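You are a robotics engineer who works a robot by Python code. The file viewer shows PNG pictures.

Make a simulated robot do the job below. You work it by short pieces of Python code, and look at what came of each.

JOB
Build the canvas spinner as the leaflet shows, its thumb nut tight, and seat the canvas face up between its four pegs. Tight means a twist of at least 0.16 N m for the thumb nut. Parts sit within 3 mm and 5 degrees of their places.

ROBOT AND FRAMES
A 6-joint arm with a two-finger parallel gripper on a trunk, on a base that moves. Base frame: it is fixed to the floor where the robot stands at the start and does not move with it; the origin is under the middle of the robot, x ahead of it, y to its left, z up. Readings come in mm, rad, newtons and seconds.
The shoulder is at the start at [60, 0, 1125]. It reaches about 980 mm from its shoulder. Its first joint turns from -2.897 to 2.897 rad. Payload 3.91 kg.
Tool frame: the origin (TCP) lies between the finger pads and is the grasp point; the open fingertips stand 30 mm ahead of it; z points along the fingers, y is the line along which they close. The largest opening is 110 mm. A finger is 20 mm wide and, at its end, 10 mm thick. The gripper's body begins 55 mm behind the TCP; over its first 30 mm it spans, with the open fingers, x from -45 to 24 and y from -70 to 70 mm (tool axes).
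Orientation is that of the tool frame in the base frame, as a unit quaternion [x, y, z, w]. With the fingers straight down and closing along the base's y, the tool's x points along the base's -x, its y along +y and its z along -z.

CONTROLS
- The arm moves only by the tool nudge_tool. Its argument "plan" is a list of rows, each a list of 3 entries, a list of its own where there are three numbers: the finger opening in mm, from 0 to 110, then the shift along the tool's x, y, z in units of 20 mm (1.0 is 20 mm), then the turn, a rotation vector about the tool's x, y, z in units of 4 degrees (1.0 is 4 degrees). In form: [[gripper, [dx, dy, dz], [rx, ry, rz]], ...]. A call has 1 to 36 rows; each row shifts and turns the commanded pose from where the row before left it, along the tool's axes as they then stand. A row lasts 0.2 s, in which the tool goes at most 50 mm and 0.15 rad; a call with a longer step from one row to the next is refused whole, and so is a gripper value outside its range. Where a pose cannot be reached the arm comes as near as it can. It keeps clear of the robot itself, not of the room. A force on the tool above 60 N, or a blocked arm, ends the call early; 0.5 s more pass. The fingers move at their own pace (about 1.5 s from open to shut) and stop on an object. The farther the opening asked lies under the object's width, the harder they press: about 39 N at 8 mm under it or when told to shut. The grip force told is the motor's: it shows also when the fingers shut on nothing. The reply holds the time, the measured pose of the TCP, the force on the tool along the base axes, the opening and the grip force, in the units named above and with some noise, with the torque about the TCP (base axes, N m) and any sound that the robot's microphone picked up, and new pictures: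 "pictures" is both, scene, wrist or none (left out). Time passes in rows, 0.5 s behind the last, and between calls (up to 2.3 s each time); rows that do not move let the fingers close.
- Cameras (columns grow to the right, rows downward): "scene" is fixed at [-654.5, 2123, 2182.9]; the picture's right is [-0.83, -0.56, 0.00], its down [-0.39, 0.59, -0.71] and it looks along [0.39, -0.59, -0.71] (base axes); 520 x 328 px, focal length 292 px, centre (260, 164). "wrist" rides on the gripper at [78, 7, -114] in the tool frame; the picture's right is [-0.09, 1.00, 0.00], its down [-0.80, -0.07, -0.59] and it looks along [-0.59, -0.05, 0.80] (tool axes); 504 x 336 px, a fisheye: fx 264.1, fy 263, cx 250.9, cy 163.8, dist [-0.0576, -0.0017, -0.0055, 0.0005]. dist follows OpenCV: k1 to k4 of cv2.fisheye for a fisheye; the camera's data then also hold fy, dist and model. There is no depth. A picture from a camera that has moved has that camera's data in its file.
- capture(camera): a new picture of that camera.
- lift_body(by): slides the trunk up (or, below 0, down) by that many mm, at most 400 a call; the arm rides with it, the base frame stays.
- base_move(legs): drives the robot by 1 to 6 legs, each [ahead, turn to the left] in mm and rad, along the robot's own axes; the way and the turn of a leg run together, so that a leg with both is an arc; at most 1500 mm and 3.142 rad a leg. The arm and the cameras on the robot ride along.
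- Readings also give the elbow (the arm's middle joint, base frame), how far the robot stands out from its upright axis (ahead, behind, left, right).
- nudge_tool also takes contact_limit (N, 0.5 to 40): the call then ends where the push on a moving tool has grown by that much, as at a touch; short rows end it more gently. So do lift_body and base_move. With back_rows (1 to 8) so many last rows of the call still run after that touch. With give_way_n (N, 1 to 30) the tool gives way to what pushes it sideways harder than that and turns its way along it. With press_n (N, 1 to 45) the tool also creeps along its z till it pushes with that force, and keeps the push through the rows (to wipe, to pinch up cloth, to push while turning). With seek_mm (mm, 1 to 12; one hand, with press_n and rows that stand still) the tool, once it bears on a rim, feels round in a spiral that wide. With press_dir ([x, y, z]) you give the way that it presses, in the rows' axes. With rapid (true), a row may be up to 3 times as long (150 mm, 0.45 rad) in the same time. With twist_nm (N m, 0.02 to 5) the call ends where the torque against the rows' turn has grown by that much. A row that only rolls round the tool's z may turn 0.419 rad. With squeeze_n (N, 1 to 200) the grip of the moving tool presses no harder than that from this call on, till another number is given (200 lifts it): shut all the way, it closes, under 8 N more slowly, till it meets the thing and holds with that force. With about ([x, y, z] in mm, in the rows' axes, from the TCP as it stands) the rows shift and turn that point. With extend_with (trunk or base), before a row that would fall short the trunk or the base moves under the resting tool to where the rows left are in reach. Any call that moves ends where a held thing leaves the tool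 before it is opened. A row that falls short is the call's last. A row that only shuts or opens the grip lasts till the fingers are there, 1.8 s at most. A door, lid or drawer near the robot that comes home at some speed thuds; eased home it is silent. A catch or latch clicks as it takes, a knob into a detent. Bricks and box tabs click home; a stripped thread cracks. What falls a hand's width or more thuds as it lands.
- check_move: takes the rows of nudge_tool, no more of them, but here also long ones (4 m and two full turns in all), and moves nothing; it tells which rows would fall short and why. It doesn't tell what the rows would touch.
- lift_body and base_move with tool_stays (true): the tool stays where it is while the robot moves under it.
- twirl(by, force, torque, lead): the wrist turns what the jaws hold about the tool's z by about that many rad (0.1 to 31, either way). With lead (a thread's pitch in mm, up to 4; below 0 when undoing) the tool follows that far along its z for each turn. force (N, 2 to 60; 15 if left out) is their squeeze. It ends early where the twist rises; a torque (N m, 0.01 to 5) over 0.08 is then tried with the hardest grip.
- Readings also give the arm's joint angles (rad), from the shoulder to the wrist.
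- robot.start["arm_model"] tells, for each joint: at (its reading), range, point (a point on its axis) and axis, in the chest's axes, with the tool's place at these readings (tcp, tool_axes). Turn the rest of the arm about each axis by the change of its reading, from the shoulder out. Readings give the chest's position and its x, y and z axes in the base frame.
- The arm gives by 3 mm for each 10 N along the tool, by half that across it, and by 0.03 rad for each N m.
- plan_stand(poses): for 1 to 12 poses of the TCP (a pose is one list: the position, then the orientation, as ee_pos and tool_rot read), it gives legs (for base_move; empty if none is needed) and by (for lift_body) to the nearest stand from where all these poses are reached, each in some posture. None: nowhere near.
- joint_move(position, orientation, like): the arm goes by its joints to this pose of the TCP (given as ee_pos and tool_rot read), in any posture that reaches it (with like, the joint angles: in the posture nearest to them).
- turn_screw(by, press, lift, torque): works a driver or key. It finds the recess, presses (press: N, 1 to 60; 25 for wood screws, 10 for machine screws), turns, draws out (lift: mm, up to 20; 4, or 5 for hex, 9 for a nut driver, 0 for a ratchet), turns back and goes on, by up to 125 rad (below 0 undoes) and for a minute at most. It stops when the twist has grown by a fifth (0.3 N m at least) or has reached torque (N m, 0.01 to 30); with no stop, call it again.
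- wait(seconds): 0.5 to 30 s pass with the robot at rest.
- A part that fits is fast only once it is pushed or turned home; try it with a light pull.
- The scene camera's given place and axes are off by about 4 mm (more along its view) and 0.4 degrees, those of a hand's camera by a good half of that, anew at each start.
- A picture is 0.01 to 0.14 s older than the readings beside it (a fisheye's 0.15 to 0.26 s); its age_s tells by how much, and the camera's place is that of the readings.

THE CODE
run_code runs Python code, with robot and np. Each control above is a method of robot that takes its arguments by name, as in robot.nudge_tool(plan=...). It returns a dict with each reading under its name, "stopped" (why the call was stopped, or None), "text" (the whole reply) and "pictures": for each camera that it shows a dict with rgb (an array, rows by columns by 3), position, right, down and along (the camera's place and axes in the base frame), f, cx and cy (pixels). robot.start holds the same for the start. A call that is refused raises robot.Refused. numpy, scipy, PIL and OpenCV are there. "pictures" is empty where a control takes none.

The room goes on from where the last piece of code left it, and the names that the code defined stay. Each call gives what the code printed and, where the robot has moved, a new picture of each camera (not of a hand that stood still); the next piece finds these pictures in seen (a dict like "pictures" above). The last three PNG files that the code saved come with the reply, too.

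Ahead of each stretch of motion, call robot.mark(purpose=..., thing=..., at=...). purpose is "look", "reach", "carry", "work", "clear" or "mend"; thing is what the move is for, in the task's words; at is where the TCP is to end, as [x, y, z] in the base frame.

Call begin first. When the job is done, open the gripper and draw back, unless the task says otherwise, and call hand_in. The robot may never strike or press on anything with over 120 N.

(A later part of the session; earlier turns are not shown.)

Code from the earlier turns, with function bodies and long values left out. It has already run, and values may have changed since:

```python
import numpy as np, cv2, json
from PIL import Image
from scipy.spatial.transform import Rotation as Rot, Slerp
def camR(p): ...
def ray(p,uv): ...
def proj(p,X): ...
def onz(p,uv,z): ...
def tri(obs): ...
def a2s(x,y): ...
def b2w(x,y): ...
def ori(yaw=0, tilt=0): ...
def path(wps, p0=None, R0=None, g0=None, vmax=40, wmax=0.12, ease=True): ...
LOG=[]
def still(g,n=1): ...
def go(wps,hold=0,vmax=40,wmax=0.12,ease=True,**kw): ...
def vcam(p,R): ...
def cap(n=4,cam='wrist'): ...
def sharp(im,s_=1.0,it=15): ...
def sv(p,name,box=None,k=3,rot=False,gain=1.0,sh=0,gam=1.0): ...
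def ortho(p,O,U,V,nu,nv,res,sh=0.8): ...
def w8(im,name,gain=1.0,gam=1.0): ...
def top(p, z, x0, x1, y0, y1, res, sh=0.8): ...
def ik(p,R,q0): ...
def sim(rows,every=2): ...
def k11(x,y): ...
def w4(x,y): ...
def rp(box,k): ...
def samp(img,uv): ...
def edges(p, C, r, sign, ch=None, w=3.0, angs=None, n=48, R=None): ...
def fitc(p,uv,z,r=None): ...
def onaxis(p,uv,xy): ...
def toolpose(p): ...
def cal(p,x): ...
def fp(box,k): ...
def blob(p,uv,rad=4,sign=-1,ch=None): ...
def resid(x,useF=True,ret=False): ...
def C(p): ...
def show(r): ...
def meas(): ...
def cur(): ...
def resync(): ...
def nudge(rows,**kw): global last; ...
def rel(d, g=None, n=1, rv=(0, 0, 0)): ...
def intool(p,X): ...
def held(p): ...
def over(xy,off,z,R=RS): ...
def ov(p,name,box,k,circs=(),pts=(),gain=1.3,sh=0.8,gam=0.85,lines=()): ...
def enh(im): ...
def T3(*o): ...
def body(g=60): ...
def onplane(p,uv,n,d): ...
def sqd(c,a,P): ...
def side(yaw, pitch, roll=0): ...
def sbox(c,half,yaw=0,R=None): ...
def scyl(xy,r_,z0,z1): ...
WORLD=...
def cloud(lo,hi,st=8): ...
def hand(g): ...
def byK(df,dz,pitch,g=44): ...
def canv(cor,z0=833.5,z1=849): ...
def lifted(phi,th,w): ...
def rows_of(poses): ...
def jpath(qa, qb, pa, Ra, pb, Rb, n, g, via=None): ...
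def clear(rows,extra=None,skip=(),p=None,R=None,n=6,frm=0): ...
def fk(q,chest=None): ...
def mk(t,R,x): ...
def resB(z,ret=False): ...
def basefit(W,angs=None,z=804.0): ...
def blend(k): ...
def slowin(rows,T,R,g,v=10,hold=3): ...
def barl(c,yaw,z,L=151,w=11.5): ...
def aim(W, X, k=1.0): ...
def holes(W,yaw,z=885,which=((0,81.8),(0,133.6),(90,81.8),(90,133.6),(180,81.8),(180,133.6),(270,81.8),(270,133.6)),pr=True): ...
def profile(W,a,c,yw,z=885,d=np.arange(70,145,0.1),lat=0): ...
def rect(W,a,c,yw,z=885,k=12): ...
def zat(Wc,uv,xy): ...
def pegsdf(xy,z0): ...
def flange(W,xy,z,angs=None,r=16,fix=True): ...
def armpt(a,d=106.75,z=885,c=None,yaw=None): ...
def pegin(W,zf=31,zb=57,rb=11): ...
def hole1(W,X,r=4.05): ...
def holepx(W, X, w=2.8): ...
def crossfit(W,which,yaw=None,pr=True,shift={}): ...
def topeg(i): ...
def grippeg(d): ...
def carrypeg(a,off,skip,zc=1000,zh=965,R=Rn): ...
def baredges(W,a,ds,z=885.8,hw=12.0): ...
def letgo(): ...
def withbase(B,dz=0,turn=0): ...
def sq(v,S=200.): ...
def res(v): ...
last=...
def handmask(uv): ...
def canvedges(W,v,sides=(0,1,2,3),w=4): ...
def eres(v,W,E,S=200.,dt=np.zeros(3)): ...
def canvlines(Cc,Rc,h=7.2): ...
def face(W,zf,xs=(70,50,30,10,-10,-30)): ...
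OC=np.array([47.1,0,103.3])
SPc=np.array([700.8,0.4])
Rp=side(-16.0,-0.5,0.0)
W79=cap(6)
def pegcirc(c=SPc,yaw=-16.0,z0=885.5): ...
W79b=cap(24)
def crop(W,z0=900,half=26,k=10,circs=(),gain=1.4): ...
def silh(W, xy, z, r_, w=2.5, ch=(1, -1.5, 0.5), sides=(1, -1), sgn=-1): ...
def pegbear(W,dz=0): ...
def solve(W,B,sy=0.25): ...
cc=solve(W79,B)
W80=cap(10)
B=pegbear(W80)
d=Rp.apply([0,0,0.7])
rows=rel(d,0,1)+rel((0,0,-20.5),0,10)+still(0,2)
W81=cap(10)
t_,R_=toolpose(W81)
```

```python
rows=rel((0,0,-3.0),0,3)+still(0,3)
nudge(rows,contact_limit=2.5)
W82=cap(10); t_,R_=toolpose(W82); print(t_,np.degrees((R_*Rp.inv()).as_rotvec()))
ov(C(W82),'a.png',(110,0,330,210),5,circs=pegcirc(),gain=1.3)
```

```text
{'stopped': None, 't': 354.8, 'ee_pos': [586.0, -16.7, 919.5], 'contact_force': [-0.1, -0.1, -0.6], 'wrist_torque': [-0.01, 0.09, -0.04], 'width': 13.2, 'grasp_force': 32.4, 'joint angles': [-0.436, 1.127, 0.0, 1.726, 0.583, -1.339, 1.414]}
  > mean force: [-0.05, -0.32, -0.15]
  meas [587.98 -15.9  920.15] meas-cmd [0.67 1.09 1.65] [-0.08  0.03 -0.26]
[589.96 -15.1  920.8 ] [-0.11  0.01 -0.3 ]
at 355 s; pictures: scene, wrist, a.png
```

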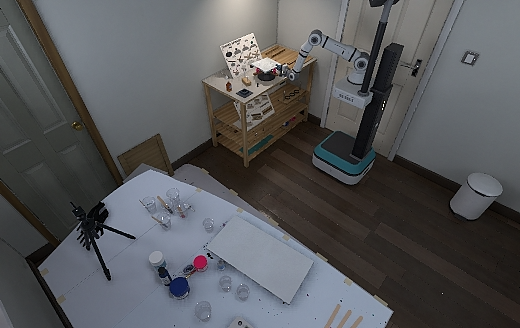

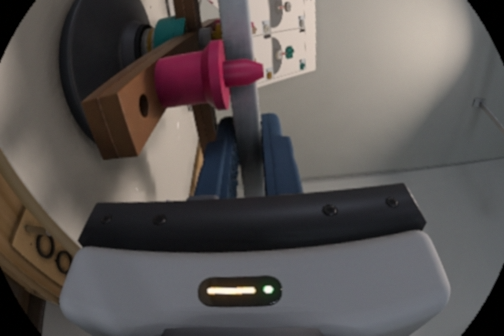

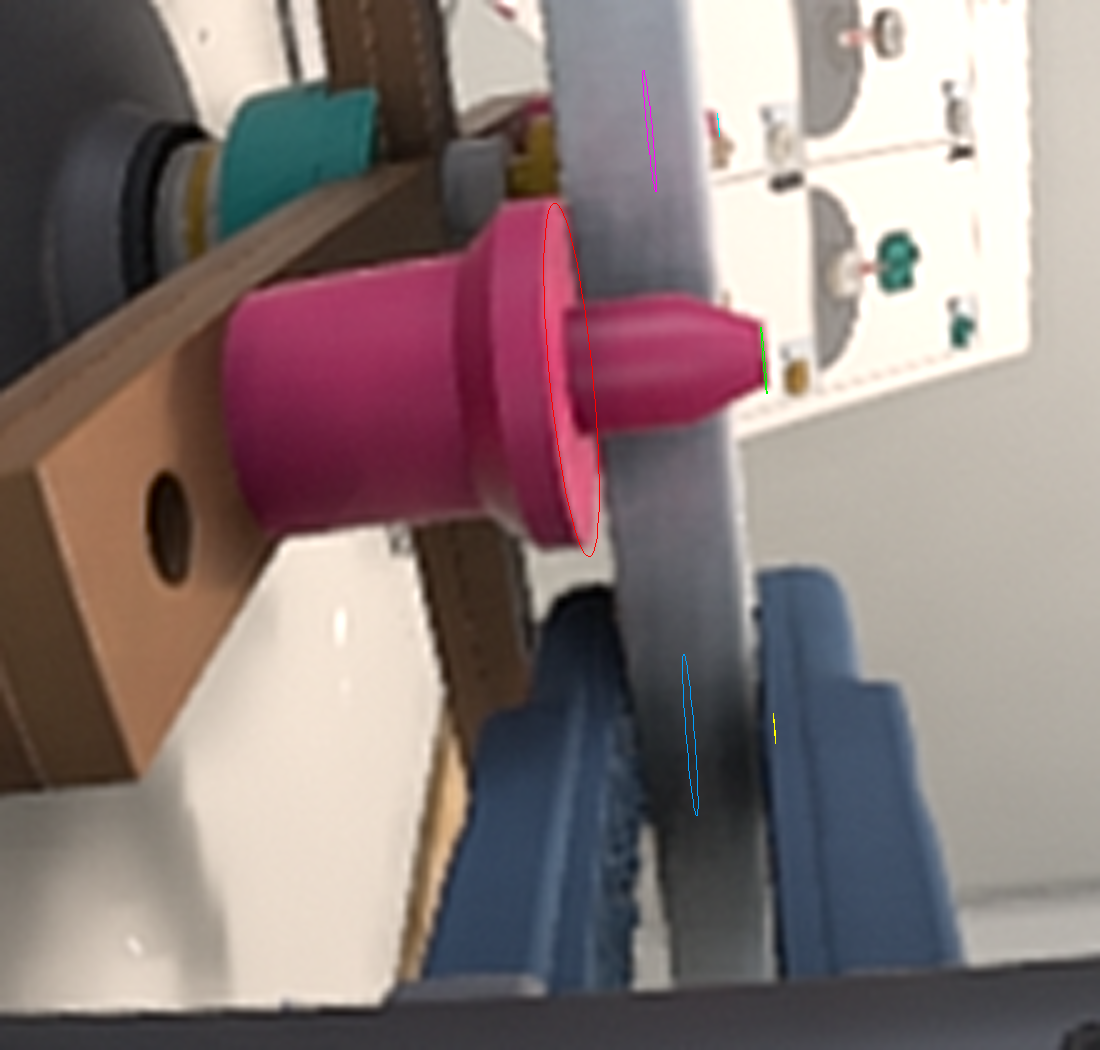

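```python
p0,R0=cur(); bk=-R0.apply([0,0,1.])
Pe=p0+bk*115+[0,0,95]; Re=side(2,20,0)
robot.mark(purpose='clear',thing='canvas',at=[float(x) for x in Pe])
r0=still(34,1)+rel(bk*6,34,1)+rel(bk*16,34,1)+rel(bk*22,34,1)
rows=r0+path([(p0+bk*75+[0,0,14],side(-13,3,0),34),(Pe,Re,34)],p0=p0+bk*44,R0=R0,g0=34,vmax=26,ease=False)+still(34,2)
WORLD['canvas']=sbox((SPc[0],SPc[1],921.0),(100,100,7),yaw=-16)
clear(rows,frm=1); sim(rows,2); ck=robot.check_move(plan=rows)['text']; print(ck)
if 'every row is in reach' in ck:
    nudge(rows,squeeze_n=200)
    W83=cap(10); print(toolpose(W83)[0]); print(last['text'])
    Cq=np.array([SPc[0],SPc[1],921.0]); Rq=Rot.from_euler('z',-16,degrees=True)
    ov(C(W83),'a.png',(100,0,400,200),4,circs=[(armpt(a,z=931,c=SPc,yaw=-16),3) for a in (0,90,180,270)],lines=canvlines(Cq,Rq),gain=1.0)
    sv(W83,'b.png',k=2,gain=1.1)
```

```text
clear: [(('finger', 'canvas'), (7.5, 1)), (('body', 'barL'), (17.6, 1)), (('finger', 'pegC'), (23.7, 1)), (('finger', 'barL'), (26.2, 3)), (('body', 'pegC'), (44.4, 1)), (('cam', 'barL'), (57.3, 1))]
0 [587. -17. 919.] [-0.43, 1.13, 1.73, 0.58, -1.34, 1.42]
2 [566. -11. 918.] [-0.46, 1.12, 1.79, 0.59, -1.38, 1.44]
4 [522.   2. 927.] [-0.5, 1.04, 1.95, 0.59, -1.41, 1.49]
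6 [492.  10. 960.] [-0.48, 0.86, 2.13, 0.46, -1.24, 1.49]
8 [ 477.   15. 1012.] [-0.43, 0.63, 2.22, 0.28, -0.94, 1.49]
10 [ 477.   15. 1012.] [-0.43, 0.63, 2.22, 0.28, -0.94, 1.49]
every row is in reach
{'stopped': None, 't': 358.0, 'ee_pos': [475.3, 16.6, 1011.7], 'contact_force': [-0.3, 0.4, -1.1], 'wrist_torque': [0.02, -0.02, -0.03], 'width': 34.2, 'grasp_force': 0.1, 'joint angles': [-0.442, 0.63, 0.0, 2.224, 0.3, -0.946, 1.482]}
  > mean force: [-0.1, 0.02, 0.08]
  meas [ 476.61   17.74 1011.8 ] meas-cmd [-0.16  3.03 -0.69] [ 0.03 -0.11 -0.38]
[ 477.92   18.87 1011.9 ]
t: 358.0
ee_pos: [475.3, 16.6, 1011.7]
tool_rot: [0.571, 0.587, 0.411, 0.4]
contact_force: [-0.3, 0.4, -1.1]
mean force: [-0.1, 0.02, 0.08]
wrist_torque: [0.02, -0.02, -0.03]
width: 34.2
grasp_force: 0.1
joint angles: [-0.442, 0.63, 0.0, 2.224, 0.3, -0.946, 1.482]
elbow: [146.3, -29.7, 1425.7]
joints allow a turn about the tool's z of: [1.396, -4.363]
trunk travel left (down, up): [-550.0, 60.0]
robot x, y, heading: [-168.3, -95.1, -0.15]
stands out: [657.0, 260.0, 289.0, 263.0]
chest position: [-167.2, -94.7, 1124.9]
chest axes: [[0.9883, -0.1524, -0.0003], [0.1524, 0.9883, -0.0001], [0.0003, 0.0001, 1.0]]
at 358 s; pictures: scene, wrist, a.png, b.png
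```

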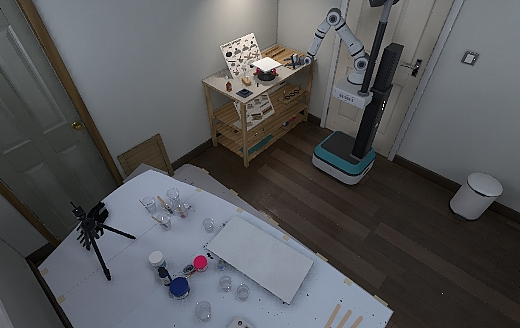

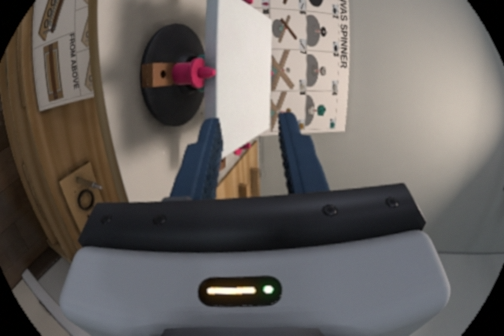

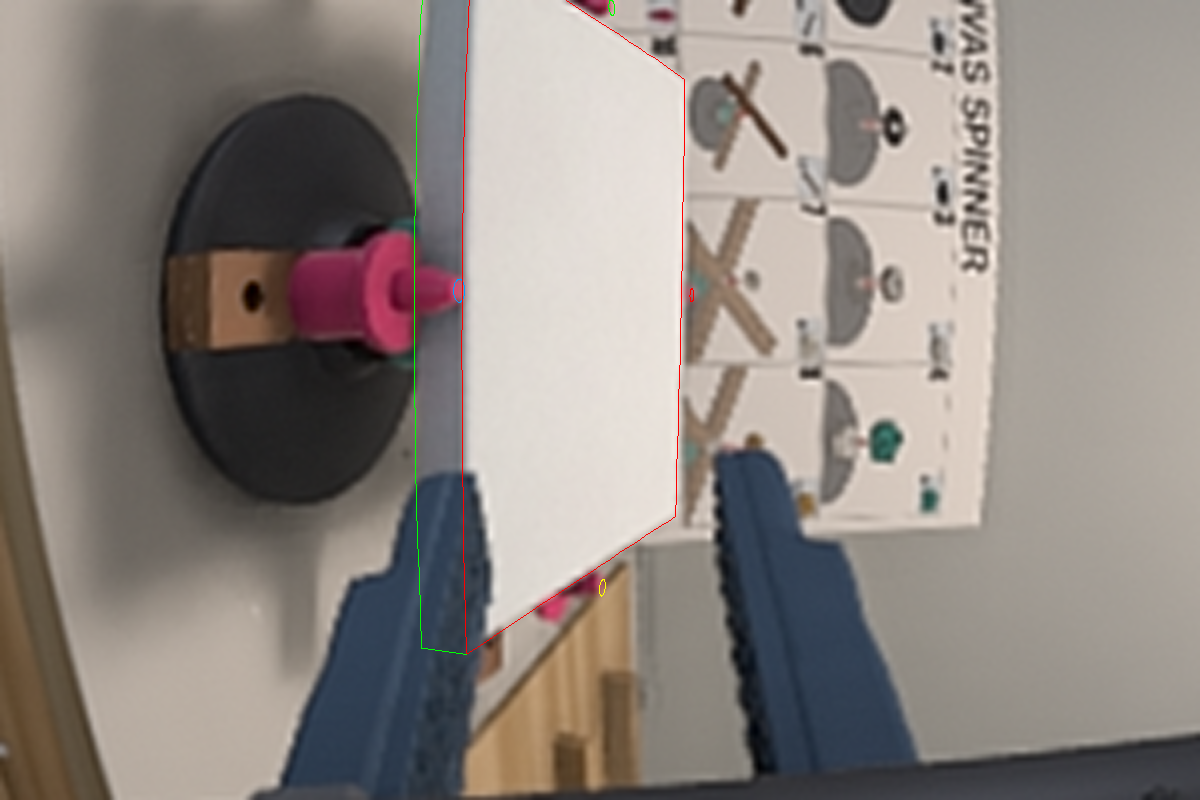

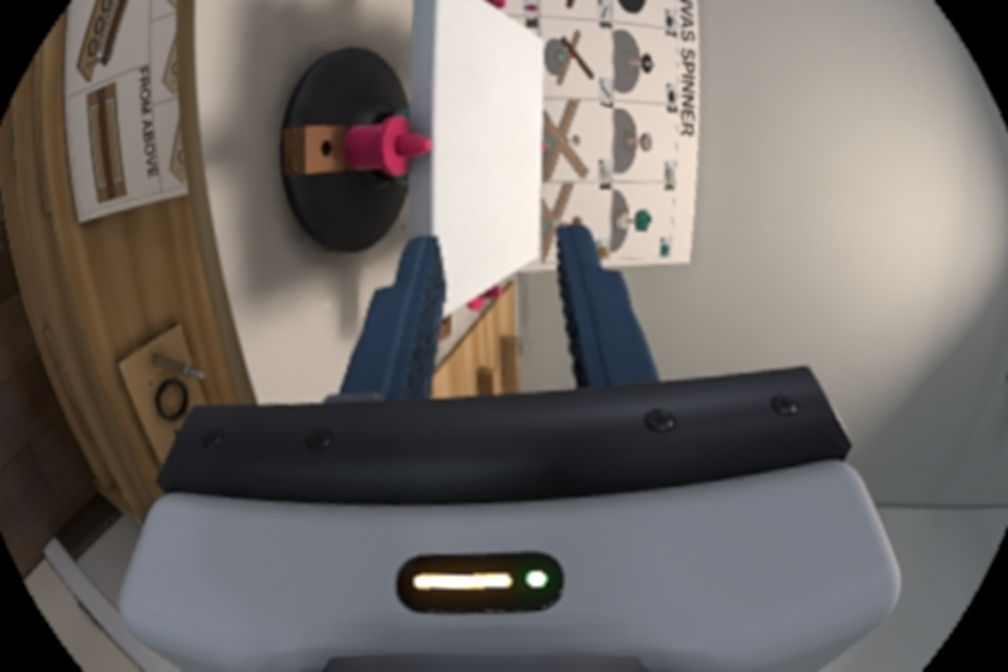

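```python
W84=cap(24)
sv(W84,'a.png',box=(180,0,300,170),k=7,gain=1.0,sh=0.8)
s_=cap(8,'scene'); s0=robot.start['pictures']['scene']
a_=cv2.resize(s_['rgb'][20:180,195:340].astype(np.float32),None,fx=5,fy=5,interpolation=cv2.INTER_CUBIC); b_=cv2.resize(s0['rgb'][20:180,195:340].astype(np.float32),None,fx=5,fy=5,interpolation=cv2.INTER_CUBIC)
Image.fromarray(np.clip(np.hstack([b_,a_])*1.1,0,255).astype(np.uint8)).save('b.png')
print([ (r_['t'],r_['stopped']) for r_ in LOG if r_.get('stopped')][-8:])
print([r_['text'] for r_ in LOG if 'sound' in r_['text'] or 'heard' in r_['text']])
```

```text
[(100.7, "stopped in row 14: the force on the tool changed by as much as was asked; the commanded pose now lies on the row's line, as far along as the tool got"), (116.5, "stopped in row 11: the force on the tool changed by as much as was asked; the commanded pose now lies on the row's line, as far along as the tool got"), (129.2, "stopped in row 9: the force on the tool changed by as much as was asked; the commanded pose now lies on the row's line, as far along as the tool got"), (131.0, "stopped in row 6: the force on the tool changed by as much as was asked; the commanded pose now lies on the row's line, as far along as the tool got"), (144.1, "stopped in row 8: the force on the tool changed by as much as was asked; the commanded pose now lies on the row's line, as far along as the tool got"), (161.9, "stopped in row 4: the force on the tool changed by as much as was asked; the commanded pose now lies on the row's line, as far along as the tool got"), (271.0, 'the twist at the wrist rose to the torque asked for'), (284.8, "stopped in row 11: the force on the tool changed by as much as was asked; the commanded pose now lies on the row's line, as far along as the tool got")]
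[]
at 358 s; pictures: a.png, b.png
```

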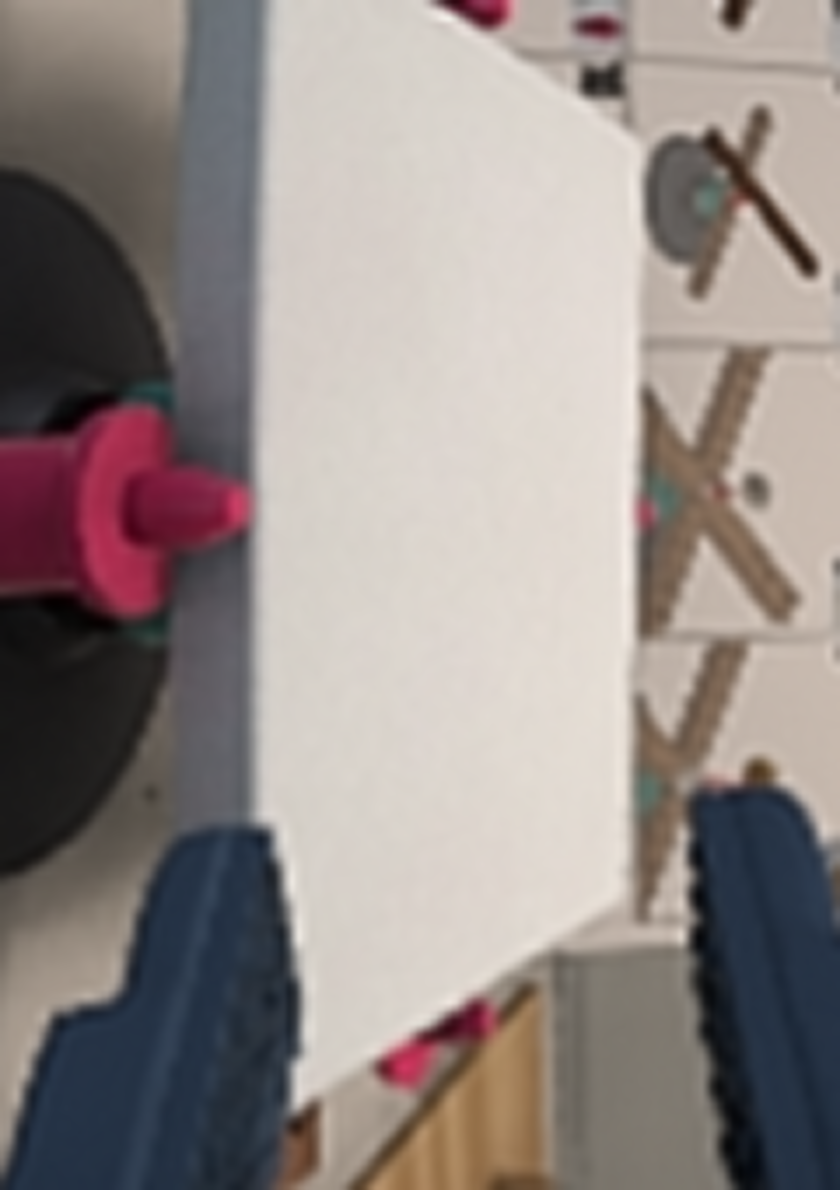

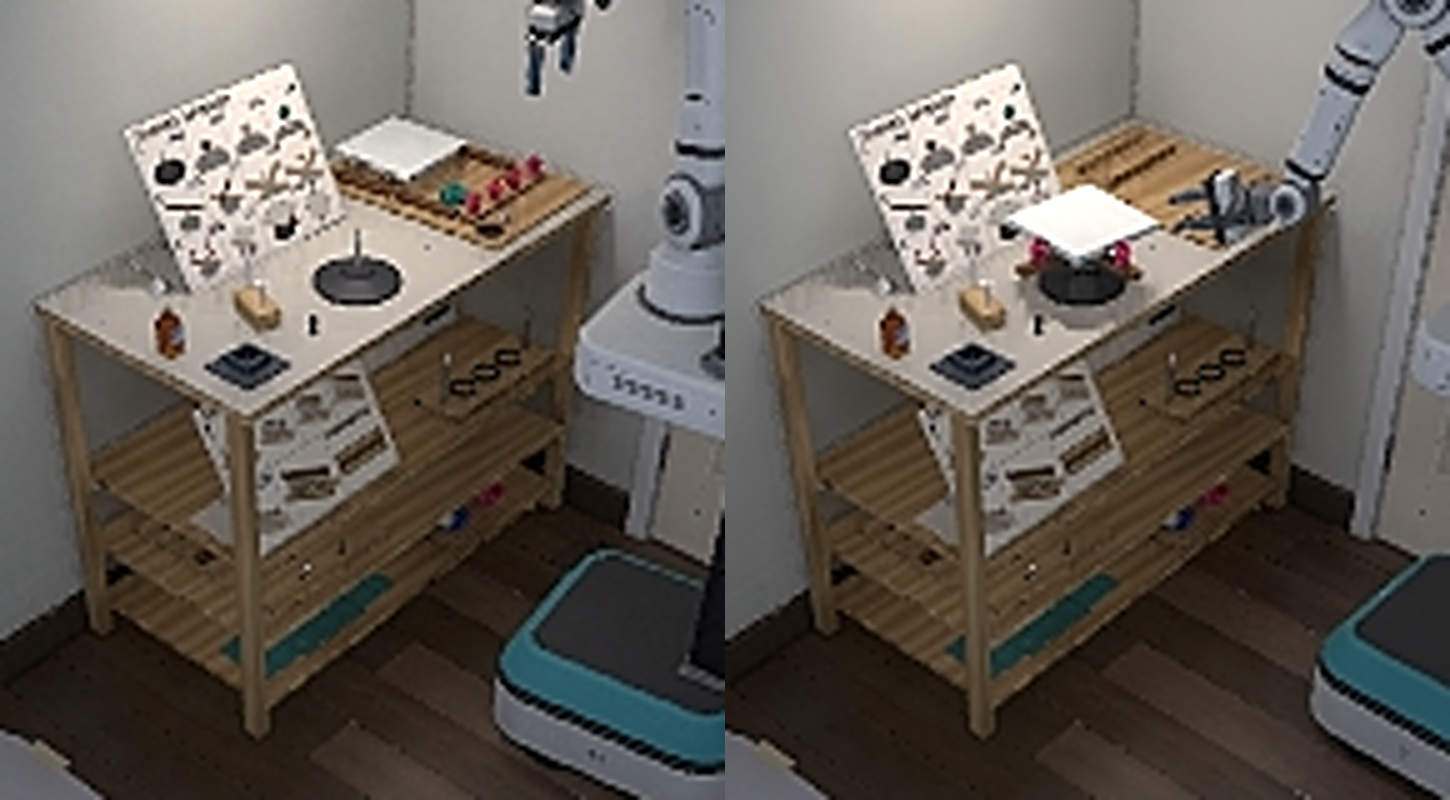

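Request:
hand_in()

```text
Handed in.
```

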